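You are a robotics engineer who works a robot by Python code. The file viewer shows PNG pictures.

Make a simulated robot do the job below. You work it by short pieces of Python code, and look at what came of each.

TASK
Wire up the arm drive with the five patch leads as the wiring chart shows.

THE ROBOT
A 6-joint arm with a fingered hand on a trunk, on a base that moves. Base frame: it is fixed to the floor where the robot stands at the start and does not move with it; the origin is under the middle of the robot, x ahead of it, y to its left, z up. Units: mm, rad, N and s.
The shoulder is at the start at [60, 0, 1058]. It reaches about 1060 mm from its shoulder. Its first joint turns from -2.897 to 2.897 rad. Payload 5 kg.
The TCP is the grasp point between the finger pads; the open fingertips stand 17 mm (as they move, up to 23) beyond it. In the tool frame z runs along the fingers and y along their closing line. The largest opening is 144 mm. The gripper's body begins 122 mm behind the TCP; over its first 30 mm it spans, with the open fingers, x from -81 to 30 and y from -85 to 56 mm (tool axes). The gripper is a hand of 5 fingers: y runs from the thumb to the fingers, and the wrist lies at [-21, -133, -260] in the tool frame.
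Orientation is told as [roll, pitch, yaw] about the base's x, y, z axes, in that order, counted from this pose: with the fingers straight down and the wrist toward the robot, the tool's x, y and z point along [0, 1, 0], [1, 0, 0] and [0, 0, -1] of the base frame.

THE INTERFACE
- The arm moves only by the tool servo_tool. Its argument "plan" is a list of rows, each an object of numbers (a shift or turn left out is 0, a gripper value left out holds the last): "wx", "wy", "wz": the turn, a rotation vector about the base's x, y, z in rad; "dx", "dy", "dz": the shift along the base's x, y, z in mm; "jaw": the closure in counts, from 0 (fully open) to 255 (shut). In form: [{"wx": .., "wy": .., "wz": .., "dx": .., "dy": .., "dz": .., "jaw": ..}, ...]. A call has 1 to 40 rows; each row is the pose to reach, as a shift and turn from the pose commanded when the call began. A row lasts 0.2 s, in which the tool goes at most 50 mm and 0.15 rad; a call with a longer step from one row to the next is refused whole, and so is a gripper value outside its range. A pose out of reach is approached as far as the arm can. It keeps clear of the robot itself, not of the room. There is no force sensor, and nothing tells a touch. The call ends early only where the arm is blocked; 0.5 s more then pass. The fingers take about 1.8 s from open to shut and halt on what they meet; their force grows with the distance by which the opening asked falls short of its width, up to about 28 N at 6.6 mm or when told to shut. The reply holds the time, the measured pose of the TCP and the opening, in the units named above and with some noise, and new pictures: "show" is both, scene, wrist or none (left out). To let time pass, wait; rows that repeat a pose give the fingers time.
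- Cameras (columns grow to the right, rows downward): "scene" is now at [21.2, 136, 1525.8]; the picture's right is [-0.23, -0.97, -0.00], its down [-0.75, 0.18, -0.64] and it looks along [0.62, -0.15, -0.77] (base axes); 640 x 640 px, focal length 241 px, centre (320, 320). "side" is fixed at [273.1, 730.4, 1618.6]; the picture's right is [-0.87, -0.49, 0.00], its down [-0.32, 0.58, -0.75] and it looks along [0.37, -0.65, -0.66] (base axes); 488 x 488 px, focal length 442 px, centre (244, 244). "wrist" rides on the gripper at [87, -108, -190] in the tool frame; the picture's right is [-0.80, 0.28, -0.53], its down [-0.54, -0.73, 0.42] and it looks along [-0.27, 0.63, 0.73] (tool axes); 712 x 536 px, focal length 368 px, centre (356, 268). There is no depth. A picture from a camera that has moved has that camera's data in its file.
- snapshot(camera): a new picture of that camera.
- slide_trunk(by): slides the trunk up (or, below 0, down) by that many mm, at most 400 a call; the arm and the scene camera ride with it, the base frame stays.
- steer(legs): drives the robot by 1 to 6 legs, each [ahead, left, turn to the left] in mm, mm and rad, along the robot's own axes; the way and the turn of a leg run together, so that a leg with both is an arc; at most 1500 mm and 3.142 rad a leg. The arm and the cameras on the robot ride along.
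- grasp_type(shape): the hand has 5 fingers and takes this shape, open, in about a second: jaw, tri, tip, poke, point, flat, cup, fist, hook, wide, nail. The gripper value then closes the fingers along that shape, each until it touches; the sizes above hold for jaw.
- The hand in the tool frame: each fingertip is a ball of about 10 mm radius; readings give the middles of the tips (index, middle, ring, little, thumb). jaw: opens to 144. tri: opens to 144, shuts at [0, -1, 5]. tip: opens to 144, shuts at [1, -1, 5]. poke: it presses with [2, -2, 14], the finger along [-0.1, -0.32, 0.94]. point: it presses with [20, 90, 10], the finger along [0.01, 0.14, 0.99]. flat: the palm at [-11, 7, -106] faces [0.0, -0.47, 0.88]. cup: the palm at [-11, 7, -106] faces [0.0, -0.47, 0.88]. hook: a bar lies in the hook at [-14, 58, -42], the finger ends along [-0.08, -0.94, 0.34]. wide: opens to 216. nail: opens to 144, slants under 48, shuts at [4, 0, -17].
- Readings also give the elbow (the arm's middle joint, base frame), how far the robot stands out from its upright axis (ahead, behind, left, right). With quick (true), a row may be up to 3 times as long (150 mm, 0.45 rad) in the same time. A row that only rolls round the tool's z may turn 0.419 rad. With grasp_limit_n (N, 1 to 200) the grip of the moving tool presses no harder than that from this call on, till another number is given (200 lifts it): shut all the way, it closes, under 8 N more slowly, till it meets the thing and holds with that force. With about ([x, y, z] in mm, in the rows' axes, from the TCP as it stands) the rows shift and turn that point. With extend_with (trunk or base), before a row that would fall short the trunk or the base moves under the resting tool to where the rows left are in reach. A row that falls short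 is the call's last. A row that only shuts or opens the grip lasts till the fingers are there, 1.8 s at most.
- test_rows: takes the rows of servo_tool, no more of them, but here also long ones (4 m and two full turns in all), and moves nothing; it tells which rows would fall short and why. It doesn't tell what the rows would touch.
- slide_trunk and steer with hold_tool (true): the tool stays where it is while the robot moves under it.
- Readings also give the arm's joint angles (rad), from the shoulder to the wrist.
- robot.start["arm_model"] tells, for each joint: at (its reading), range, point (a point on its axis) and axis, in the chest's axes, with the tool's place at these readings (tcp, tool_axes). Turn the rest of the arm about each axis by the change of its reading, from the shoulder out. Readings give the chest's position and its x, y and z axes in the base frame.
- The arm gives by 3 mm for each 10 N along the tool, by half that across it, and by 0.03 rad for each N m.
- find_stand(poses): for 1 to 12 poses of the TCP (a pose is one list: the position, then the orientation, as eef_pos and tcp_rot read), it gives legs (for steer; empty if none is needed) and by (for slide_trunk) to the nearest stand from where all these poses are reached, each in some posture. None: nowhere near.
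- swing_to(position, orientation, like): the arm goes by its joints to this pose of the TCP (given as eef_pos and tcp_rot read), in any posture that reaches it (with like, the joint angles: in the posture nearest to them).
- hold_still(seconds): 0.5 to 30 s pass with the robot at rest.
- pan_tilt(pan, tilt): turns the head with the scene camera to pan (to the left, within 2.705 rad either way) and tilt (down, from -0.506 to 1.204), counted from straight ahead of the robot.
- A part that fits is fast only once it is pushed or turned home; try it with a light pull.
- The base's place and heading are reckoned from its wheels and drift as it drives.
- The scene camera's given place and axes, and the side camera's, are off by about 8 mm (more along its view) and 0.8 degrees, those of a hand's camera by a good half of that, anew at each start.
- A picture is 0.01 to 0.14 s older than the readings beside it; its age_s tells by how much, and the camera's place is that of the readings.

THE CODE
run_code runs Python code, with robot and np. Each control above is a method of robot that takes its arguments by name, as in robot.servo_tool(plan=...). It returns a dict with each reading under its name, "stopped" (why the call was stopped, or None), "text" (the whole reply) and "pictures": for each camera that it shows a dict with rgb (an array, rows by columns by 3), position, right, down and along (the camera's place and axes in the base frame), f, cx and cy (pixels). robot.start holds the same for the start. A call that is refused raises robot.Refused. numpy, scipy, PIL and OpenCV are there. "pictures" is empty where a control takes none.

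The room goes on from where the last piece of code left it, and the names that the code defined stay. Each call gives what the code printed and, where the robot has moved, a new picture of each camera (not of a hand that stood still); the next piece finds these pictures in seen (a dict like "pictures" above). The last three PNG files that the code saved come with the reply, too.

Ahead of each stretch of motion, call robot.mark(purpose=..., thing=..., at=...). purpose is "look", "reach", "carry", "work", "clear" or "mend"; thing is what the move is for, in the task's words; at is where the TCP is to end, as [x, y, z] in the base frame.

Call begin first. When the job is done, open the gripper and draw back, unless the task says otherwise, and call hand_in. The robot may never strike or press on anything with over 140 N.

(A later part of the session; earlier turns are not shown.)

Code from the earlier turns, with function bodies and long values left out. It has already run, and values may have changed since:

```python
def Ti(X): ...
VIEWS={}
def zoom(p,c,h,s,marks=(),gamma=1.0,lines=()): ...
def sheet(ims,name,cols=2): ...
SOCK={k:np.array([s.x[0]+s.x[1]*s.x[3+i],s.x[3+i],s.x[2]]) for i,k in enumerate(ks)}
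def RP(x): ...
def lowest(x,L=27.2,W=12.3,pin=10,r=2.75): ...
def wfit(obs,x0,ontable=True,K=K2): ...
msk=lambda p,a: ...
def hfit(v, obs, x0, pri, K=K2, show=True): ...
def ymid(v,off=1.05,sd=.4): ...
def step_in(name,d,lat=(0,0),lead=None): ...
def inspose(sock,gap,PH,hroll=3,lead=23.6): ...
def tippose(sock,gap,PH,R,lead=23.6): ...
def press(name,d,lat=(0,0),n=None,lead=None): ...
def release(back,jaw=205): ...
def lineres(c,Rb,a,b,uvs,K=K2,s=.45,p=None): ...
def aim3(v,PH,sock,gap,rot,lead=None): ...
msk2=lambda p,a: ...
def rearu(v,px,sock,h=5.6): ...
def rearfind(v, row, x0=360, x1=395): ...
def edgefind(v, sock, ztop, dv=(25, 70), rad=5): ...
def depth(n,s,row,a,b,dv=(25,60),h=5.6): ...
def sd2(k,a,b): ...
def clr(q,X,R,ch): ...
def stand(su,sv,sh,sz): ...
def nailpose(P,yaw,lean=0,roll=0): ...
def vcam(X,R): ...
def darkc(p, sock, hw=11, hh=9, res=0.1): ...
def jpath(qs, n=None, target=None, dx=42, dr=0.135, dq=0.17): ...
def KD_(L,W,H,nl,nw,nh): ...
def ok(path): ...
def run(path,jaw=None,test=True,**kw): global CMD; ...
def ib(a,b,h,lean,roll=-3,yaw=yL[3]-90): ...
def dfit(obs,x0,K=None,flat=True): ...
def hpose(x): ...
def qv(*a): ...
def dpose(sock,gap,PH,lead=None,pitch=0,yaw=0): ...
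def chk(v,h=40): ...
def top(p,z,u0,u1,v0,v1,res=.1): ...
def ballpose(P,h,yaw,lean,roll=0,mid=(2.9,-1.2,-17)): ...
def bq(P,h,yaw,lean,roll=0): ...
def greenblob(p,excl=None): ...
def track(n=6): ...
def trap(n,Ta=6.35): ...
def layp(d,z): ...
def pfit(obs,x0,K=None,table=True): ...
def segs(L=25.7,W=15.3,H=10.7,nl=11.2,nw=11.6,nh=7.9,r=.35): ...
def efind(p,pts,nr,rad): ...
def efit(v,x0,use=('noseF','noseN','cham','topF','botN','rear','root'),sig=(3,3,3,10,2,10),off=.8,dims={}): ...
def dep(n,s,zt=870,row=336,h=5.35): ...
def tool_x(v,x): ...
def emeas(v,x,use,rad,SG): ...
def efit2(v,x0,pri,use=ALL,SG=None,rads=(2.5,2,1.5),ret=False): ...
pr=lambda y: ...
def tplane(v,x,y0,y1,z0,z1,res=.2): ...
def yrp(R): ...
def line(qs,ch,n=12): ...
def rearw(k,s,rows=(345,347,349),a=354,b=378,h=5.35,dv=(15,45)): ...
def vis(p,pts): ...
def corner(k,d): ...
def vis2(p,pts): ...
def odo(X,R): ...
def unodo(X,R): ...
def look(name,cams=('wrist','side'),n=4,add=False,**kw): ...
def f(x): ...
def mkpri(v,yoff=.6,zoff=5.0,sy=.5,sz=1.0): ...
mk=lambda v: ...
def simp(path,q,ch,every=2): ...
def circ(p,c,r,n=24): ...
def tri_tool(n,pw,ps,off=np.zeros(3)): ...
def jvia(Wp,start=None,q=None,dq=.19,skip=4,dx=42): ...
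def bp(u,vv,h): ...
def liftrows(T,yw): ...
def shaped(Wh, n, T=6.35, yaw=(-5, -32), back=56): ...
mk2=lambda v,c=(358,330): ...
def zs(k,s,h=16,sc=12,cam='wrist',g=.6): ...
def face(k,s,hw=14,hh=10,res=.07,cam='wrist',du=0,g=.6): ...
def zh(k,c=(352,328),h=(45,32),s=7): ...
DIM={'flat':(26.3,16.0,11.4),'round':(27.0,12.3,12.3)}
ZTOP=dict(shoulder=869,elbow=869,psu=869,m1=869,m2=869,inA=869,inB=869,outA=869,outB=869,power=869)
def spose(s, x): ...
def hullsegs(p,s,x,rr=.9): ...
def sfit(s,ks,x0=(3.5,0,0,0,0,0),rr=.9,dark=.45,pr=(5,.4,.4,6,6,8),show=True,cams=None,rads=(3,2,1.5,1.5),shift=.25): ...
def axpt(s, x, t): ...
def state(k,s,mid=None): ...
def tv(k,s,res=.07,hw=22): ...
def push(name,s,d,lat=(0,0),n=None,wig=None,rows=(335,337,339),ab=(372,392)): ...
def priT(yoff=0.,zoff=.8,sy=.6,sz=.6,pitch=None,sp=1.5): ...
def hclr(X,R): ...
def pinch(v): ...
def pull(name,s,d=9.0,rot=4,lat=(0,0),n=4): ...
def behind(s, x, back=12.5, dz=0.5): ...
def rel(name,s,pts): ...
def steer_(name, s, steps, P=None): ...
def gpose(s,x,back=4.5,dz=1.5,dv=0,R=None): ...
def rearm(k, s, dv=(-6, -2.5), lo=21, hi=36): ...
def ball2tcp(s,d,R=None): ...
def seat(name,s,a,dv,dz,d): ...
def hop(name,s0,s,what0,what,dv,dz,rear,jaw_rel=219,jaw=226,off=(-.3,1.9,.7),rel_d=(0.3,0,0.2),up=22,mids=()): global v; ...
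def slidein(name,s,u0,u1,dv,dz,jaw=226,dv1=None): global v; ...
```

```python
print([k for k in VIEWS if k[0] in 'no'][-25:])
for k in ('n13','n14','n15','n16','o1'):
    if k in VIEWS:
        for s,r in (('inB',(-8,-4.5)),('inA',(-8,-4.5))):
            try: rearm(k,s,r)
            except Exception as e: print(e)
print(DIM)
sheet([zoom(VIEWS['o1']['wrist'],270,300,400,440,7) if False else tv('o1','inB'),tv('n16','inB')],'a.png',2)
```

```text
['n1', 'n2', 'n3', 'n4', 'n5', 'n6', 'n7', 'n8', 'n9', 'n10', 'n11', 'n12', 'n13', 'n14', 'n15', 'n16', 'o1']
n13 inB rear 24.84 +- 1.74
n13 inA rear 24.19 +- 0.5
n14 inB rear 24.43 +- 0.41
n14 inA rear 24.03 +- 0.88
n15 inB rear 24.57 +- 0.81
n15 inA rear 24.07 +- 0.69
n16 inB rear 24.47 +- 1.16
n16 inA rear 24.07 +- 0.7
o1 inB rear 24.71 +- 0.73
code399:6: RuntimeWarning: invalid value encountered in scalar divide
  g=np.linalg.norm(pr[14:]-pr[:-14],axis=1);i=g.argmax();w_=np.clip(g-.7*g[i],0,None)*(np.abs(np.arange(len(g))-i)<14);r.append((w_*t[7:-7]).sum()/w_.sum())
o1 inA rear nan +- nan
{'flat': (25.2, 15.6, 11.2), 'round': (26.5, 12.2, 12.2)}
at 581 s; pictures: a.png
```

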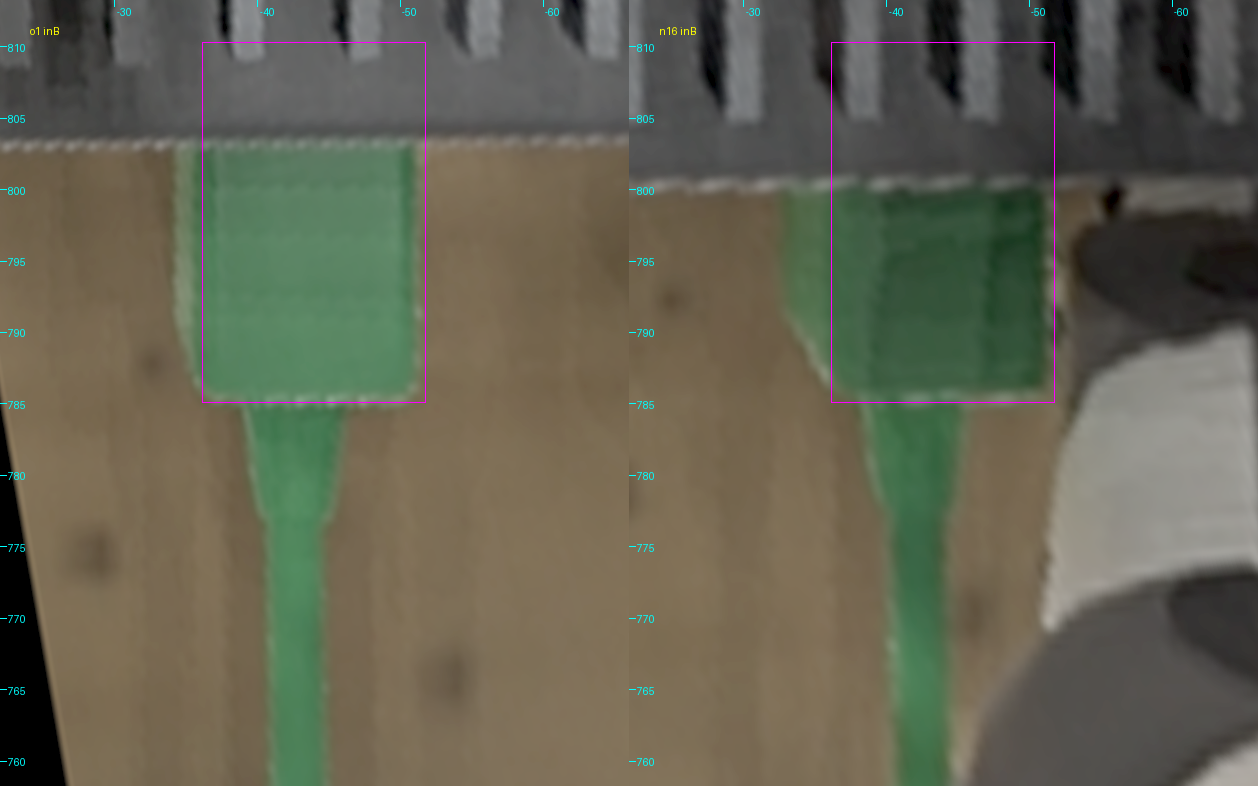

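```python
v=slidein('o2','outB',-38,-26.5,-2.9,1.2,jaw=224)
rearm('o2','outB',(-8,-5.5))
sheet([tv('o2','outB'),zoom(v['wrist'],(340,345),60,6.5)],'a.png',2)
```

```text
t 582.0 stop None X [ 782.4 -127.6  849. ] rpy [  0.9  -4.4 -96.4] w 18.6 tips [1.2, 18.5, 6.1] [0.0, -21.1, 3.7] q [-0.204, 0.559, 0.0, 2.164, -1.206, 1.075, 2.365] chestz 1178.6
   err [-1.6  0.5  0.7] [ 0.1   0.13 -0.3 ]
t 583.3 stop None X [ 782.6 -127.2  849.1] rpy [  1.   -4.3 -96.2] w 8.5 tips [2.1, 11.8, 6.1] [0.6, -15.8, 4.2] q [-0.204, 0.557, 0.0, 2.164, -1.208, 1.073, 2.367] chestz 1178.6
   err [-1.5  1.   0.8] [ 0.2  -0.05 -0.12]
reg d [-0.54  1.18 -0.58] [-0.1   0.    0.01] sd [0.05 0.07 0.11] ncc 0.92 n 26130 TCP [ 782.55 -126.05  848.52]
o2 index [-27.6 -15.    1.4] thumb [-26.2  12.6   1.1] mid [-26.9  -1.2   1.3] give [-1.52  2.1   0.2 ] [ 0.07 -0.01 -0.1 ]
o2 outB rear 34.0 +- 0.68
at 583 s; pictures: scene, wrist, side, a.png
```

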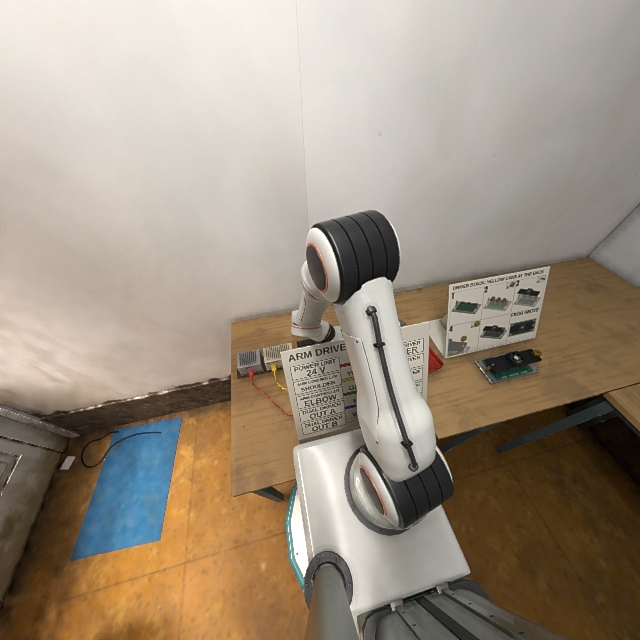

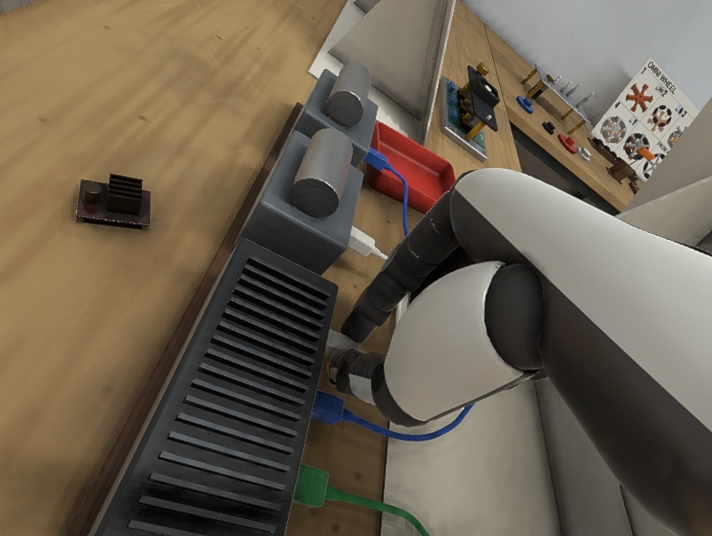

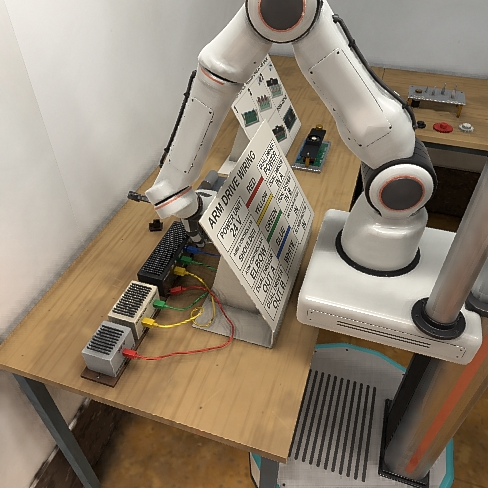

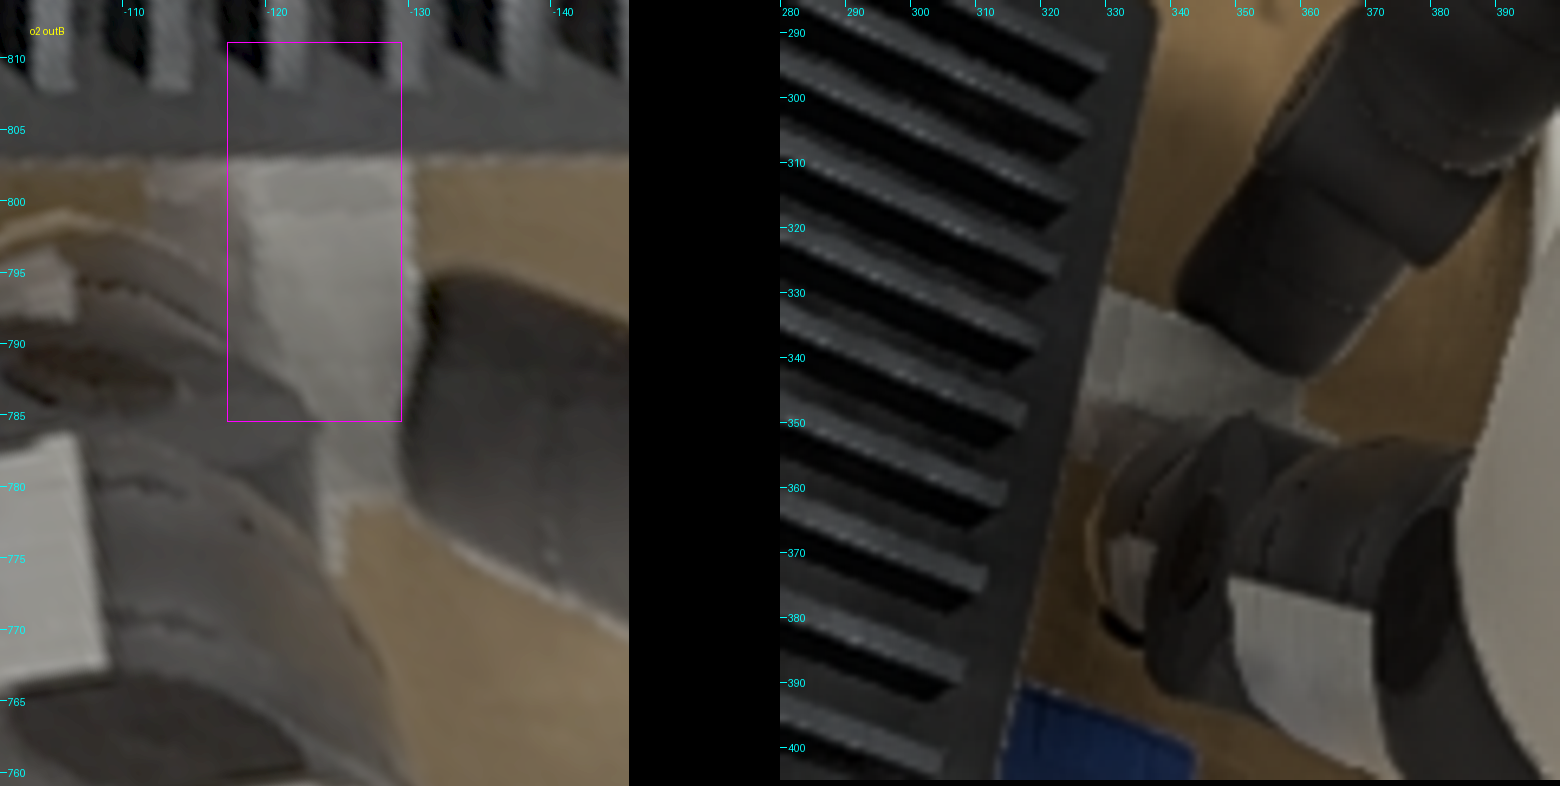

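```python
robot.mark(purpose='work',thing='white lead plug in OUT B',at=list(map(float,Ti(ball2tcp('outB',(-21,0,2))))))
v=seat('o3','outB',-5,-0.7,0.7,10.8)
rearm('o3','outB',(-5,-2.5))
sheet([tv('o2','outB'),tv('o3','outB')],'a.png',2)
```

```text
t 585.7 stop None X [ 790.8 -126.1  849.6] rpy [   0.7   -4.6 -101.1] w 8.1 tips [2.1, 11.8, 6.1] [-1.6, -15.1, 2.5] q [-0.201, 0.593, 0.0, 2.094, -1.152, 1.143, 2.337] chestz 1176.6
   err [-4.  -0.2  0.6] [-0.09  0.28 -0.07]
reg d [-0.34  1.37 -0.54] [-0.14 -0.08  0.01] sd [0.04 0.07 0.11] ncc 0.92 n 25412 TCP [ 789.89 -124.56  849.08]
o3 index [-21.4 -13.6   2. ] thumb [-19.8  13.7   3.3] mid [-20.6   0.1   2.7] give [-4.87  1.35  0.06] [-0.3   0.21 -0.05]
o3 outB rear 27.17 +- 0.06
at 586 s; pictures: scene, wrist, side, a.png
```

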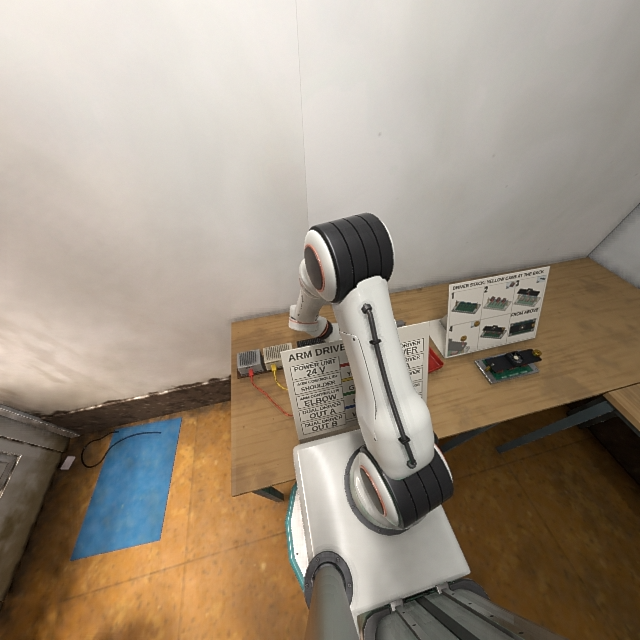

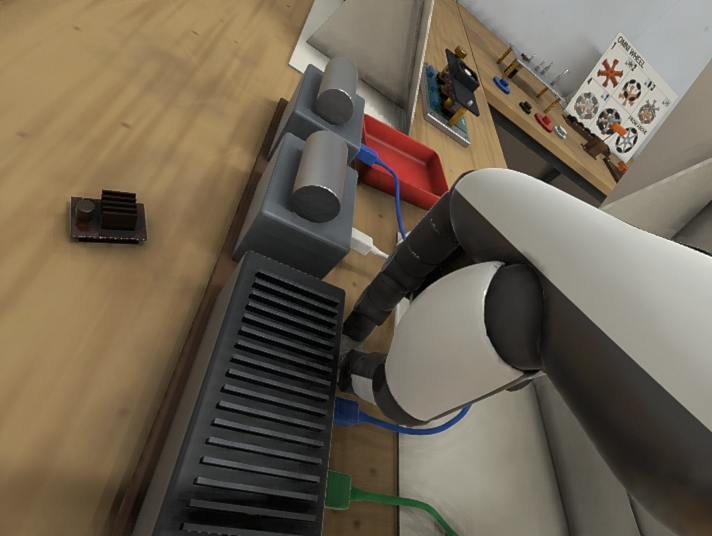

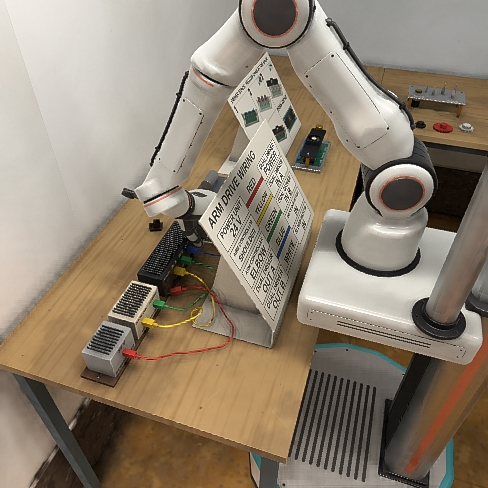

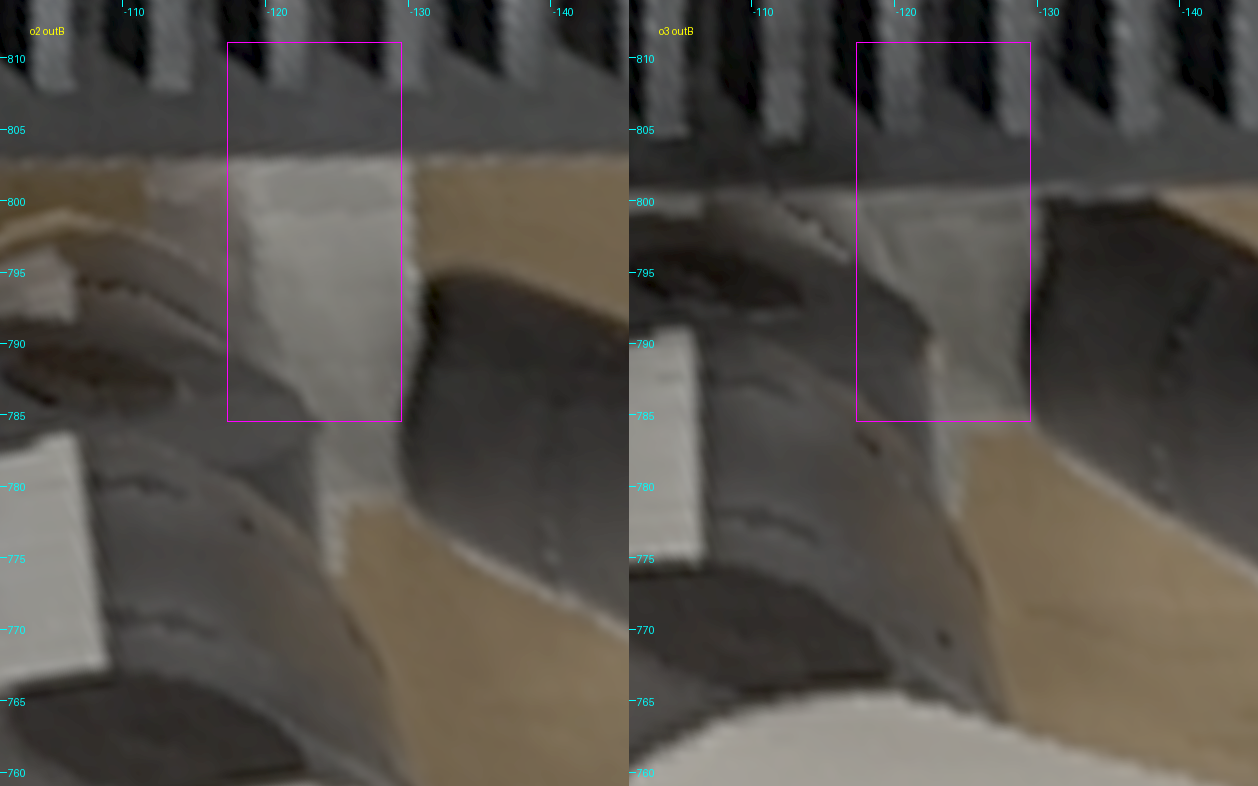

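```python
v=rel('o4','outB',[(1,0,-.8),(2,0.3,-1.6),(2.4,0.8,-.8),(2.4,-.3,-.8),(2.4,0.2,-.8)])
rearm('o4','outB',(-5,-2.5))
sheet([tv('o3','outB'),tv('o4','outB')],'a.png',2)
```

```text
t 587.0 stop None X [ 791.3 -125.9  849.1] rpy [   0.8   -4.9 -101.2] w 8.1 tips [0.4, 12.0, 5.0] [-1.6, -15.1, 2.5] q [-0.201, 0.599, 0.0, 2.087, -1.15, 1.147, 2.332] chestz 1176.6
   err [-5.8 -0.2  0.9] [-0.33  0.27 -0.12]
reg d [-0.33  0.87  0.06] [-0.11 -0.06  0.  ] sd [0.04 0.07 0.11] ncc 0.92 n 25321 TCP [ 790.42 -124.29  848.61]
o4 index [-22.6 -13.1   2.7] thumb [-19.3  14.    2.8] mid [-20.9   0.4   2.7] give [-6.74  1.39  0.39] [-0.35  0.34 -0.16]
o4 outB rear 26.76 +- 0.05
at 587 s; pictures: scene, wrist, side, a.png
```

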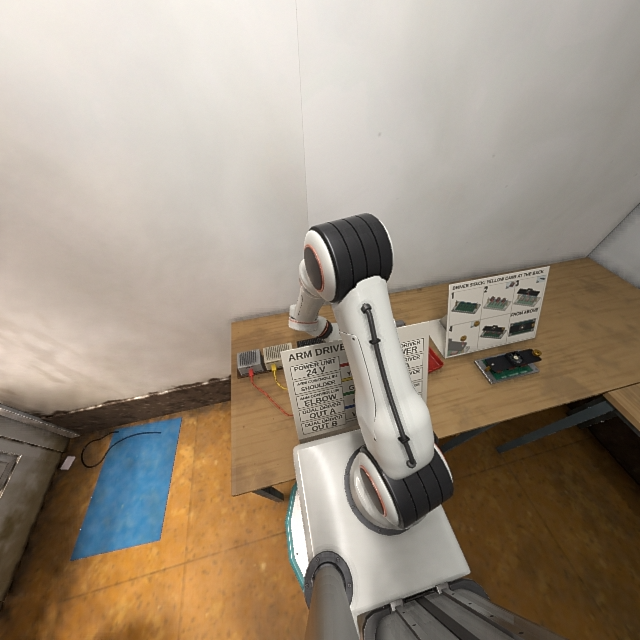

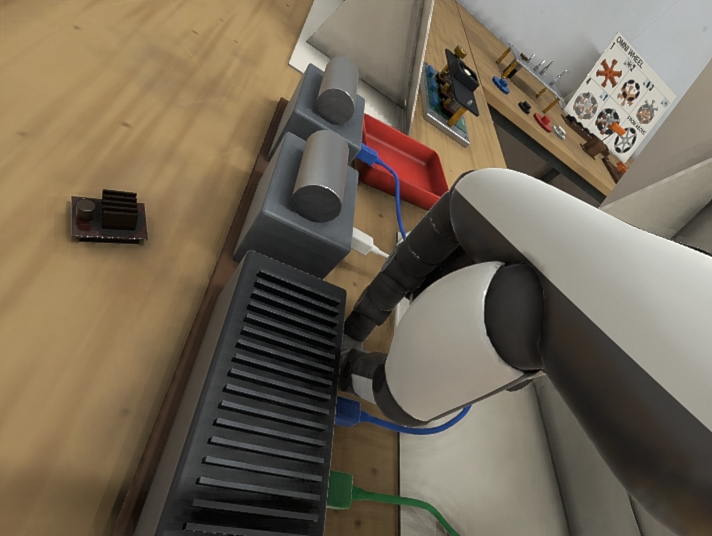

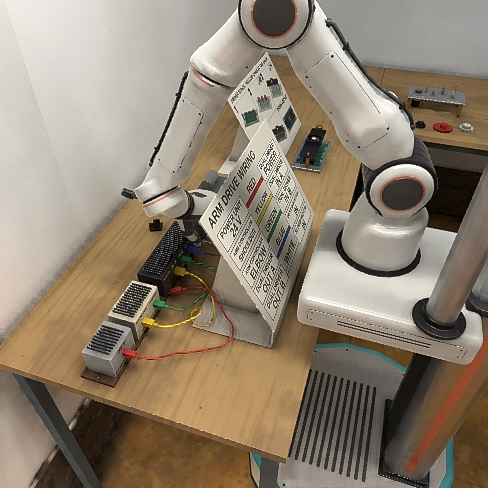

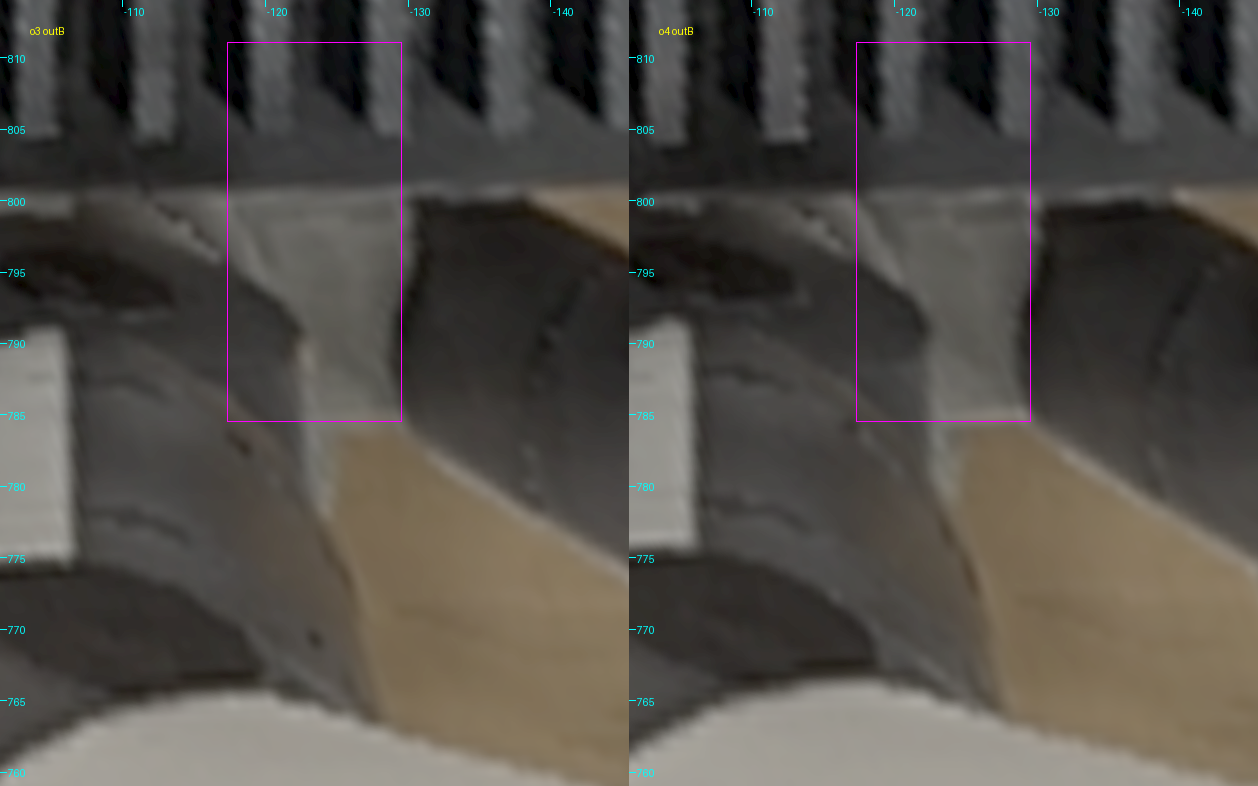

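```python
v=rel('o5','outB',[(0,0,-1.2),(0,0.7,-2.4),(0,0.4,-1.8)])
rearm('o5','outB',(-5,-2.5))
for k in ('o3','o4','o5'): rearm(k,'outA',(-5.5,-4.2))
sheet([tv('o4','outB'),tv('o5','outB'),tv('o5','outA')],'a.png',3)
```

```text
t 587.8 stop None X [ 791.  -125.2  849.3] rpy [   0.8   -4.9 -101.2] w 8.3 tips [2.9, 12.0, 5.5] [-0.6, -14.4, 3.0] q [-0.201, 0.6, 0.0, 2.087, -1.15, 1.147, 2.335] chestz 1176.7
   err [-6.1  0.   2.9] [-0.33  0.27 -0.12]
reg d [ 0.1   0.79 -0.5 ] [-0.06 -0.05  0.03] sd [0.04 0.07 0.09] ncc 0.92 n 25278 TCP [ 790.16 -124.09  847.97]
o5 index [-20.4 -13.4   1.6] thumb [-18.7  13.3   1.7] mid [-19.5  -0.1   1.7] give [-6.99  1.2   1.55] [-0.37  0.33 -0.15]
o5 outB rear 26.65 +- 0.1
o3 outA rear 26.43 +- 0.07
o4 outA rear 26.41 +- 0.04
o5 outA rear 26.45 +- 0.08
at 588 s; pictures: scene, wrist, side, a.png
```

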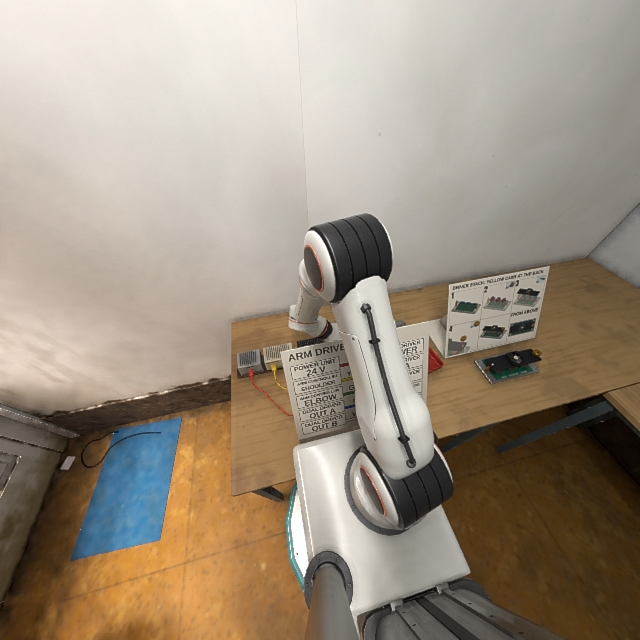

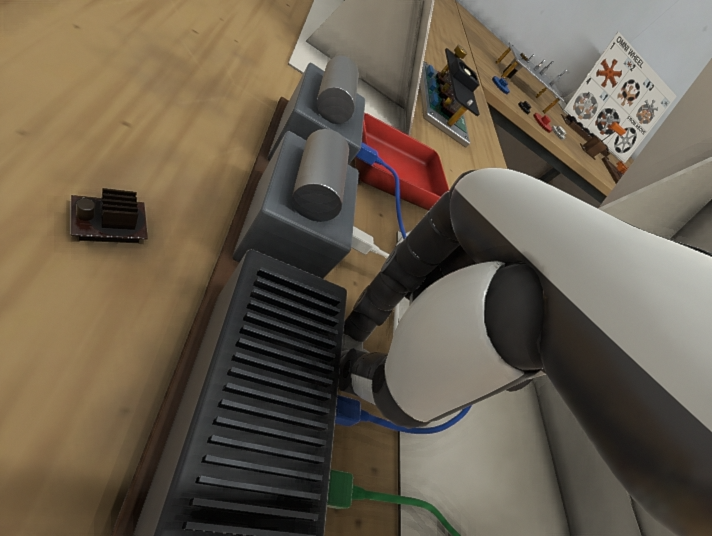

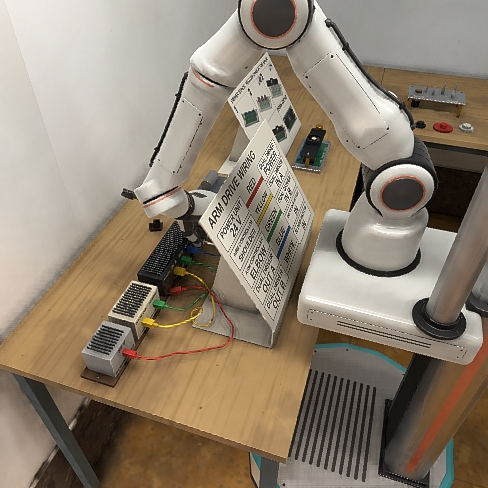

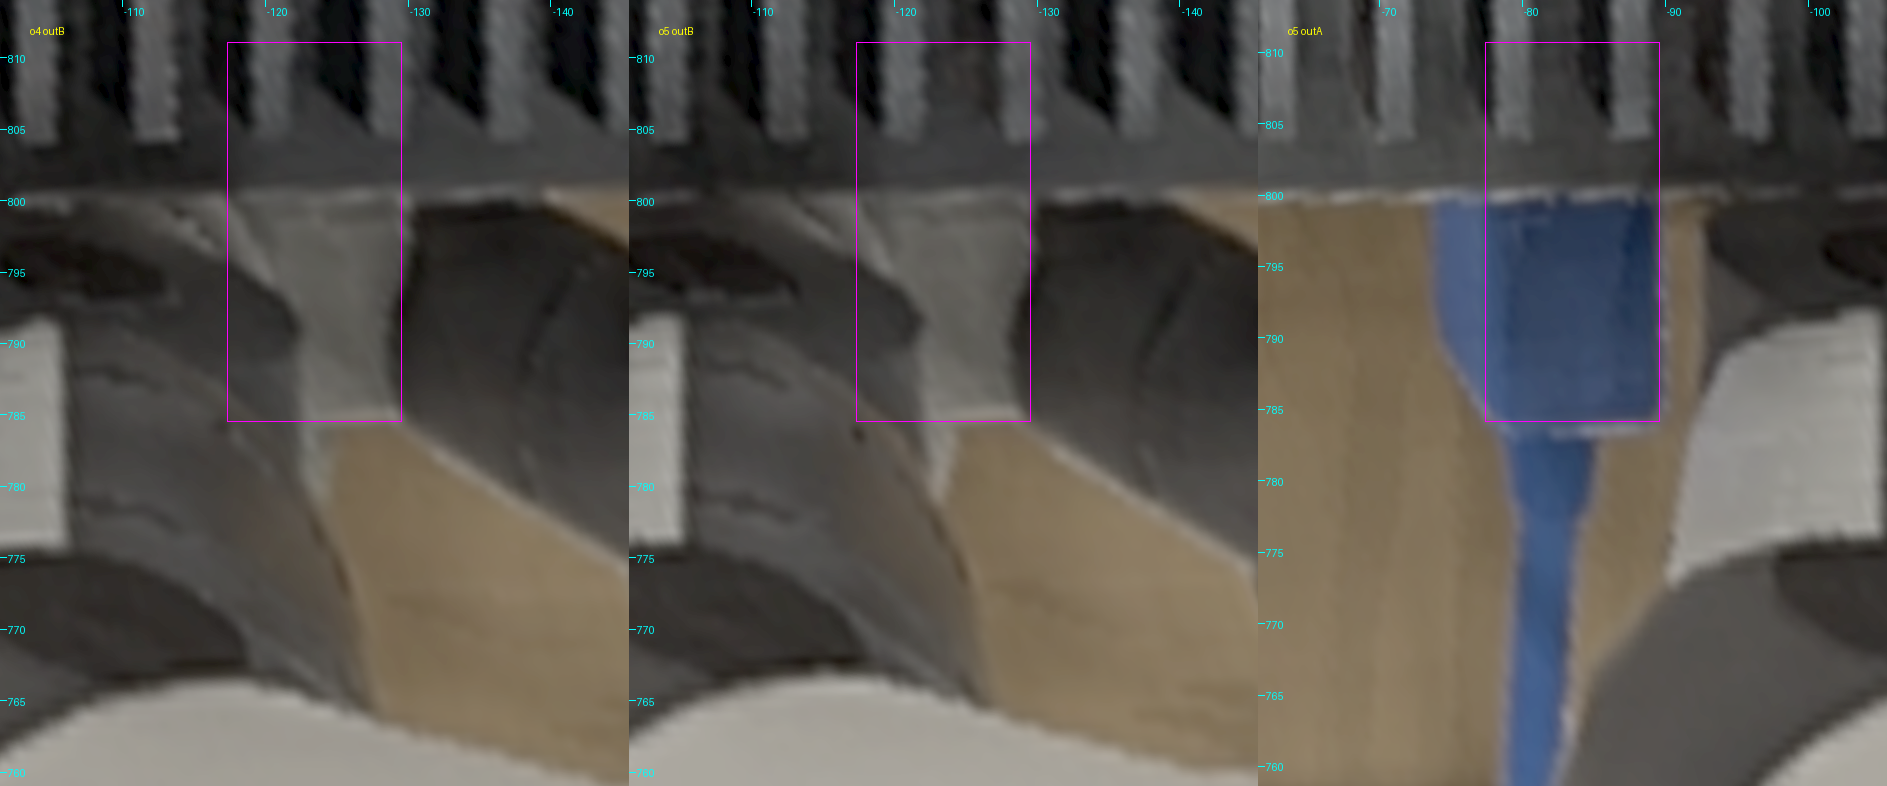

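```python
v=pull('o6','outB',9.6,3,(-1,1.6))
rearm('o6','outB',(-5,-2.5));rearm('o6','outA',(-5.5,-4.2))
sheet([tv('o6','outB'),zoom(v['wrist'],(385,225),(75,100),4)],'a.png',2)
```

```text
t 589.0 stop None X [ 788.1 -125.1  850.2] rpy [  1.   -4.7 -98. ] w 8.3 tips [2.9, 12.0, 5.5] [1.2, -16.2, 4.2] q [-0.208, 0.572, 0.0, 2.135, -1.187, 1.103, 2.356] chestz 1177.3
   err [0.5 1.4 2.2] [-0.2  -0.    0.11]
reg d [-0.97  1.08 -0.97] [-0.05 -0.14 -0.29] sd [0.05 0.07 0.11] ncc 0.92 n 26406 TCP [ 787.81 -123.91  848.85]
o6 index [-22.  -13.2   2.4] thumb [-19.7  15.    1.4] mid [-20.9   0.9   1.9] give [0.22 2.54 0.83] [-0.23 -0.12 -0.14]
o6 outB rear 27.69 +- 0.78
o6 outA rear 26.67 +- 0.06
at 589 s; pictures: scene, wrist, side, a.png
```

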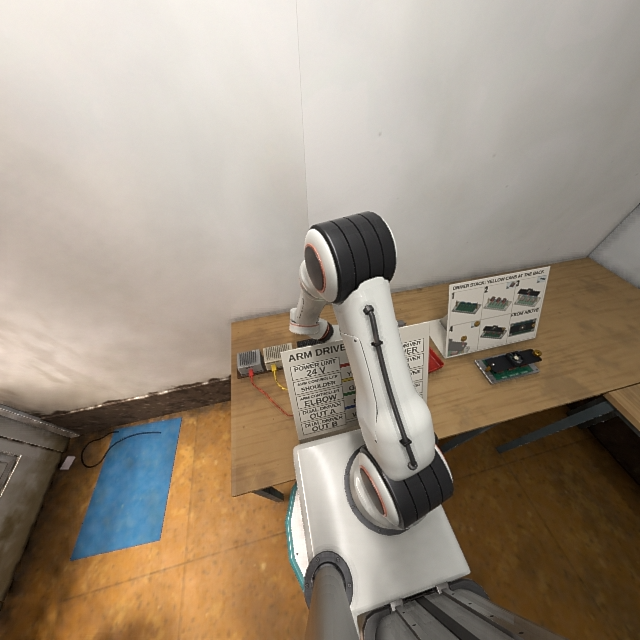

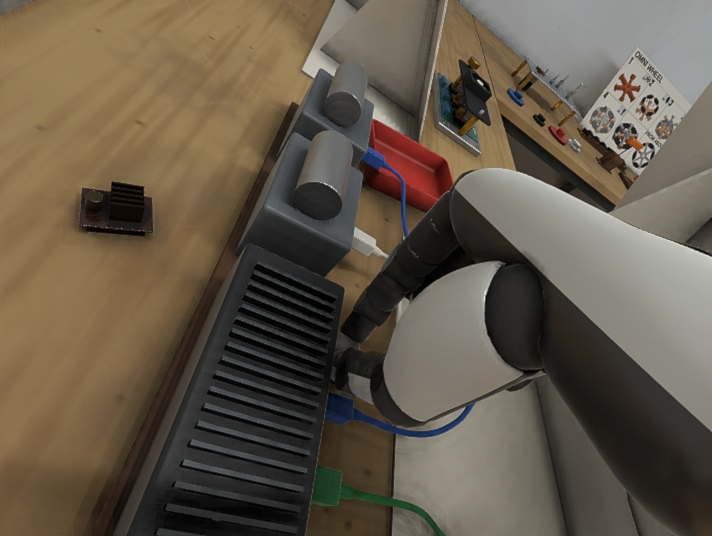

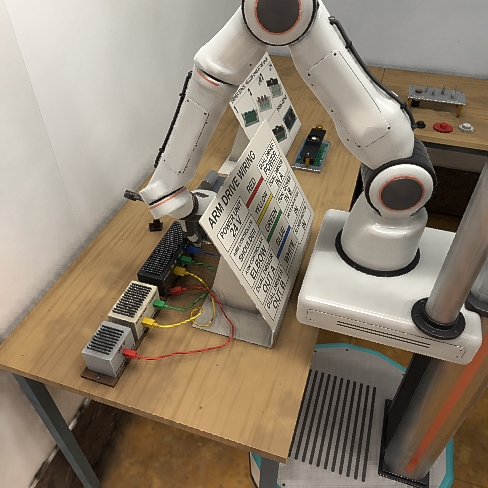

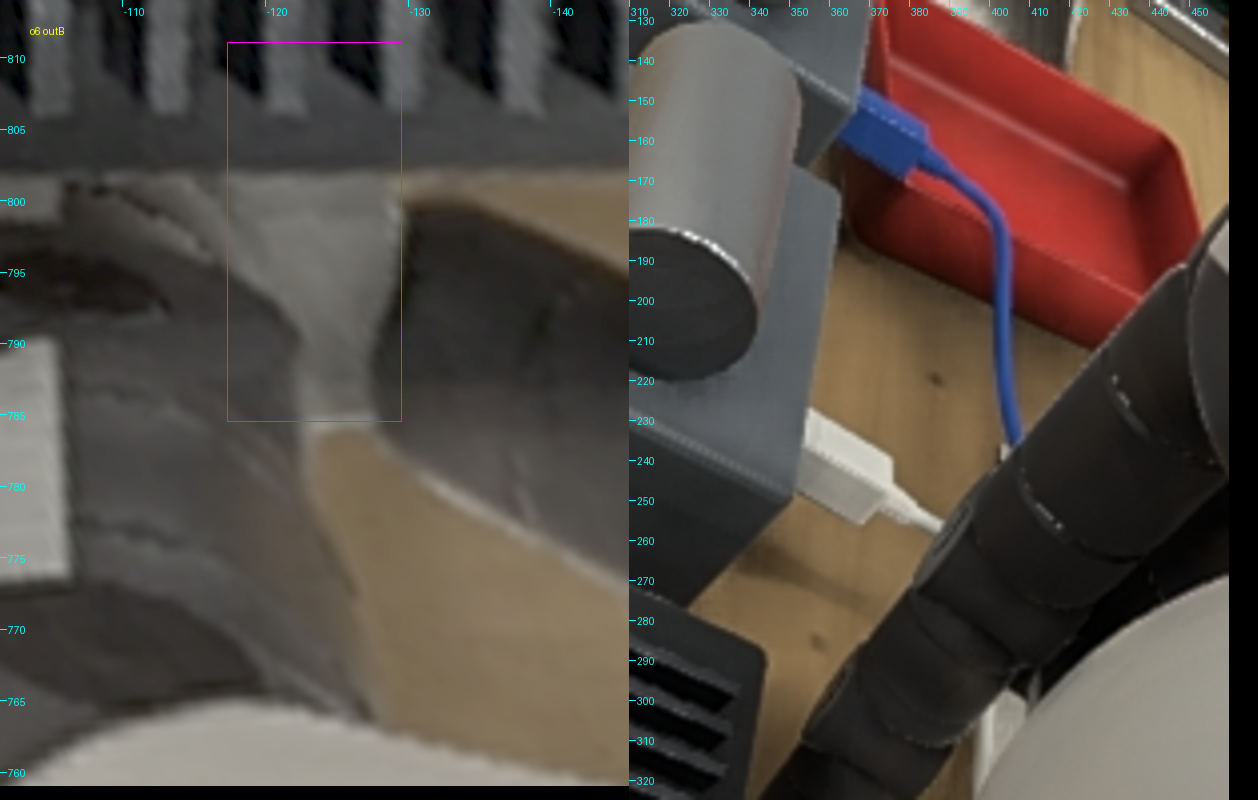

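```python
print(SOCK['m1'],SOCK['m2'],ZTOP)
v=hop('p1','outB','m1','white lead plug in OUT B','white lead plug in ELBOW MOTOR',1.0,2.0,33,jaw_rel=224,jaw=219,rel_d=(.2,1.2,.5),up=24)
rearm('p1','outB',(-5.5,-4.2));rearm('p1','m1',(-4,-2))
sheet([tv('p1','outB'),tv('p1','m1')],'a.png',2)
```

```text
[ 812.01 -223.65  841.99] [ 813.16 -343.59  841.99] {'shoulder': 869, 'elbow': 869, 'psu': 869, 'm1': 869, 'm2': 869, 'inA': 869, 'inB': 869, 'outA': 869, 'outB': 869, 'power': 869}
clear [66 84 36] 16
t 590.0 stop None X [ 787.4 -125.7  849.9] rpy [  1.1  -4.7 -98. ] w 16.0 tips [0.8, 16.2, 5.8] [1.9, -19.7, 3.3] q [-0.209, 0.571, 0.0, 2.135, -1.185, 1.108, 2.354] chestz 1177.4
   err [-0.4 -0.5  1.4] [-0.21 -0.06  0.11]
test: every row is in reach
t 593.6 stop None X [ 771.5 -225.6  847.6] rpy [  1.   -4.8 -96. ] w 21.3 tips [0.7, 19.6, 5.5] [0.2, -20.6, 4.2] q [0.024, 0.532, 0.0, 2.227, -1.381, 0.967, 2.382] chestz 1177.8
   err [-1.4 -0.8 -0.3] [-0.31  0.06  0.11]
reg d [-0.23  0.99 -0.41] [ 0.02  0.17 -0.02] sd [0.03 0.06 0.1 ] ncc 0.95 n 24964 TCP [ 771.55 -224.03  847.82]
p1 index [-41.8 -20.3   2. ] thumb [-38.1  19.7  -0.1] mid [-39.9  -0.3   1. ] give [-1.38  0.74 -0.06] [-0.26  0.28  0.1 ]
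p1 outB rear 27.15 +- 0.2
p1 m1 rear 30.95 +- 0.32
at 594 s; pictures: scene, wrist, side, a.png
```

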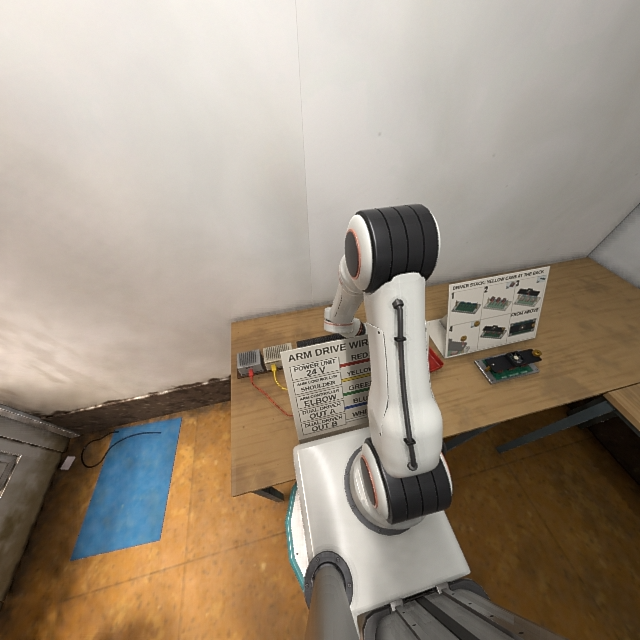

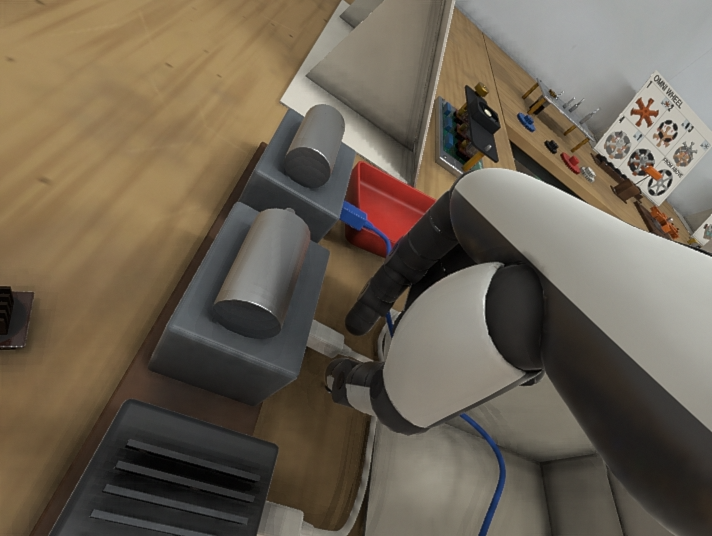

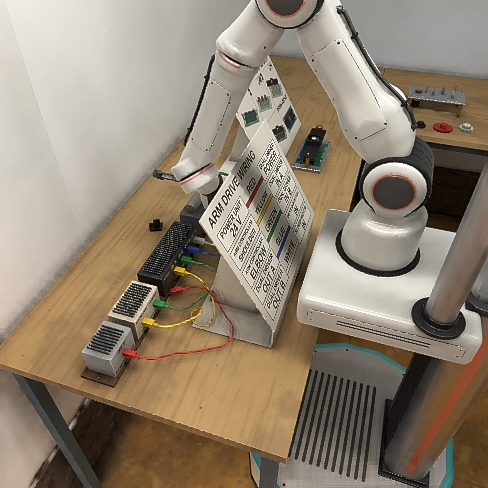

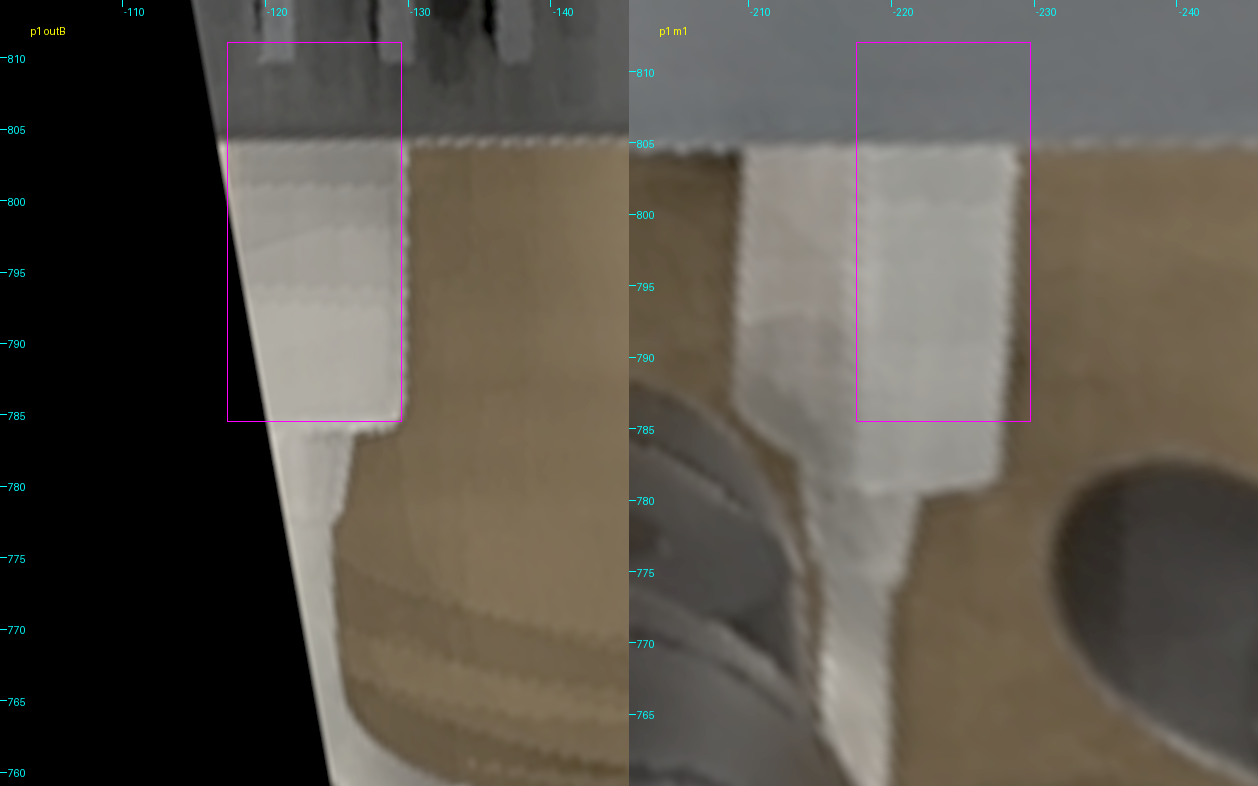

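```python
v=slidein('p2','m1',-39.5,-26,1.5,1.8,jaw=219)
rearm('p2','m1',(-3.5,-1.5))
sheet([tv('p2','m1'),zoom(v['wrist'],(340,345),60,6.5)],'a.png',2)
```

```text
t 595.0 stop None X [ 786.4 -223.8  849.7] rpy [  1.   -4.9 -96. ] w 21.3 tips [0.7, 19.6, 5.5] [0.2, -20.6, 4.2] q [0.019, 0.548, 0.0, 2.185, -1.36, 0.984, 2.346] chestz 1177.8
   err [-0.1 -0.8  1.3] [-0.42  0.07  0.11]
t 596.3 stop None X [ 785.4 -223.1  849.2] rpy [  1.   -4.9 -96. ] w 8.9 tips [3.3, 12.7, 5.9] [0.6, -15.1, 3.0] q [0.019, 0.548, 0.0, 2.185, -1.36, 0.984, 2.347] chestz 1177.8
   err [-1.1 -0.1  0.8] [-0.42  0.07  0.05]
reg d [-0.96  0.45 -0.74] [-0.07 -0.07 -0.02] sd [0.03 0.06 0.08] ncc 0.96 n 27556 TCP [ 784.62 -222.44  849.38]
p2 index [-25.4 -12.2   2.7] thumb [-25.2  15.8   3.1] mid [-25.3   1.8   2.9] give [-1.88  0.55  0.93] [-0.4   0.03 -0.02]
p2 m1 rear 31.72 +- 0.1
at 596 s; pictures: scene, wrist, side, a.png
```

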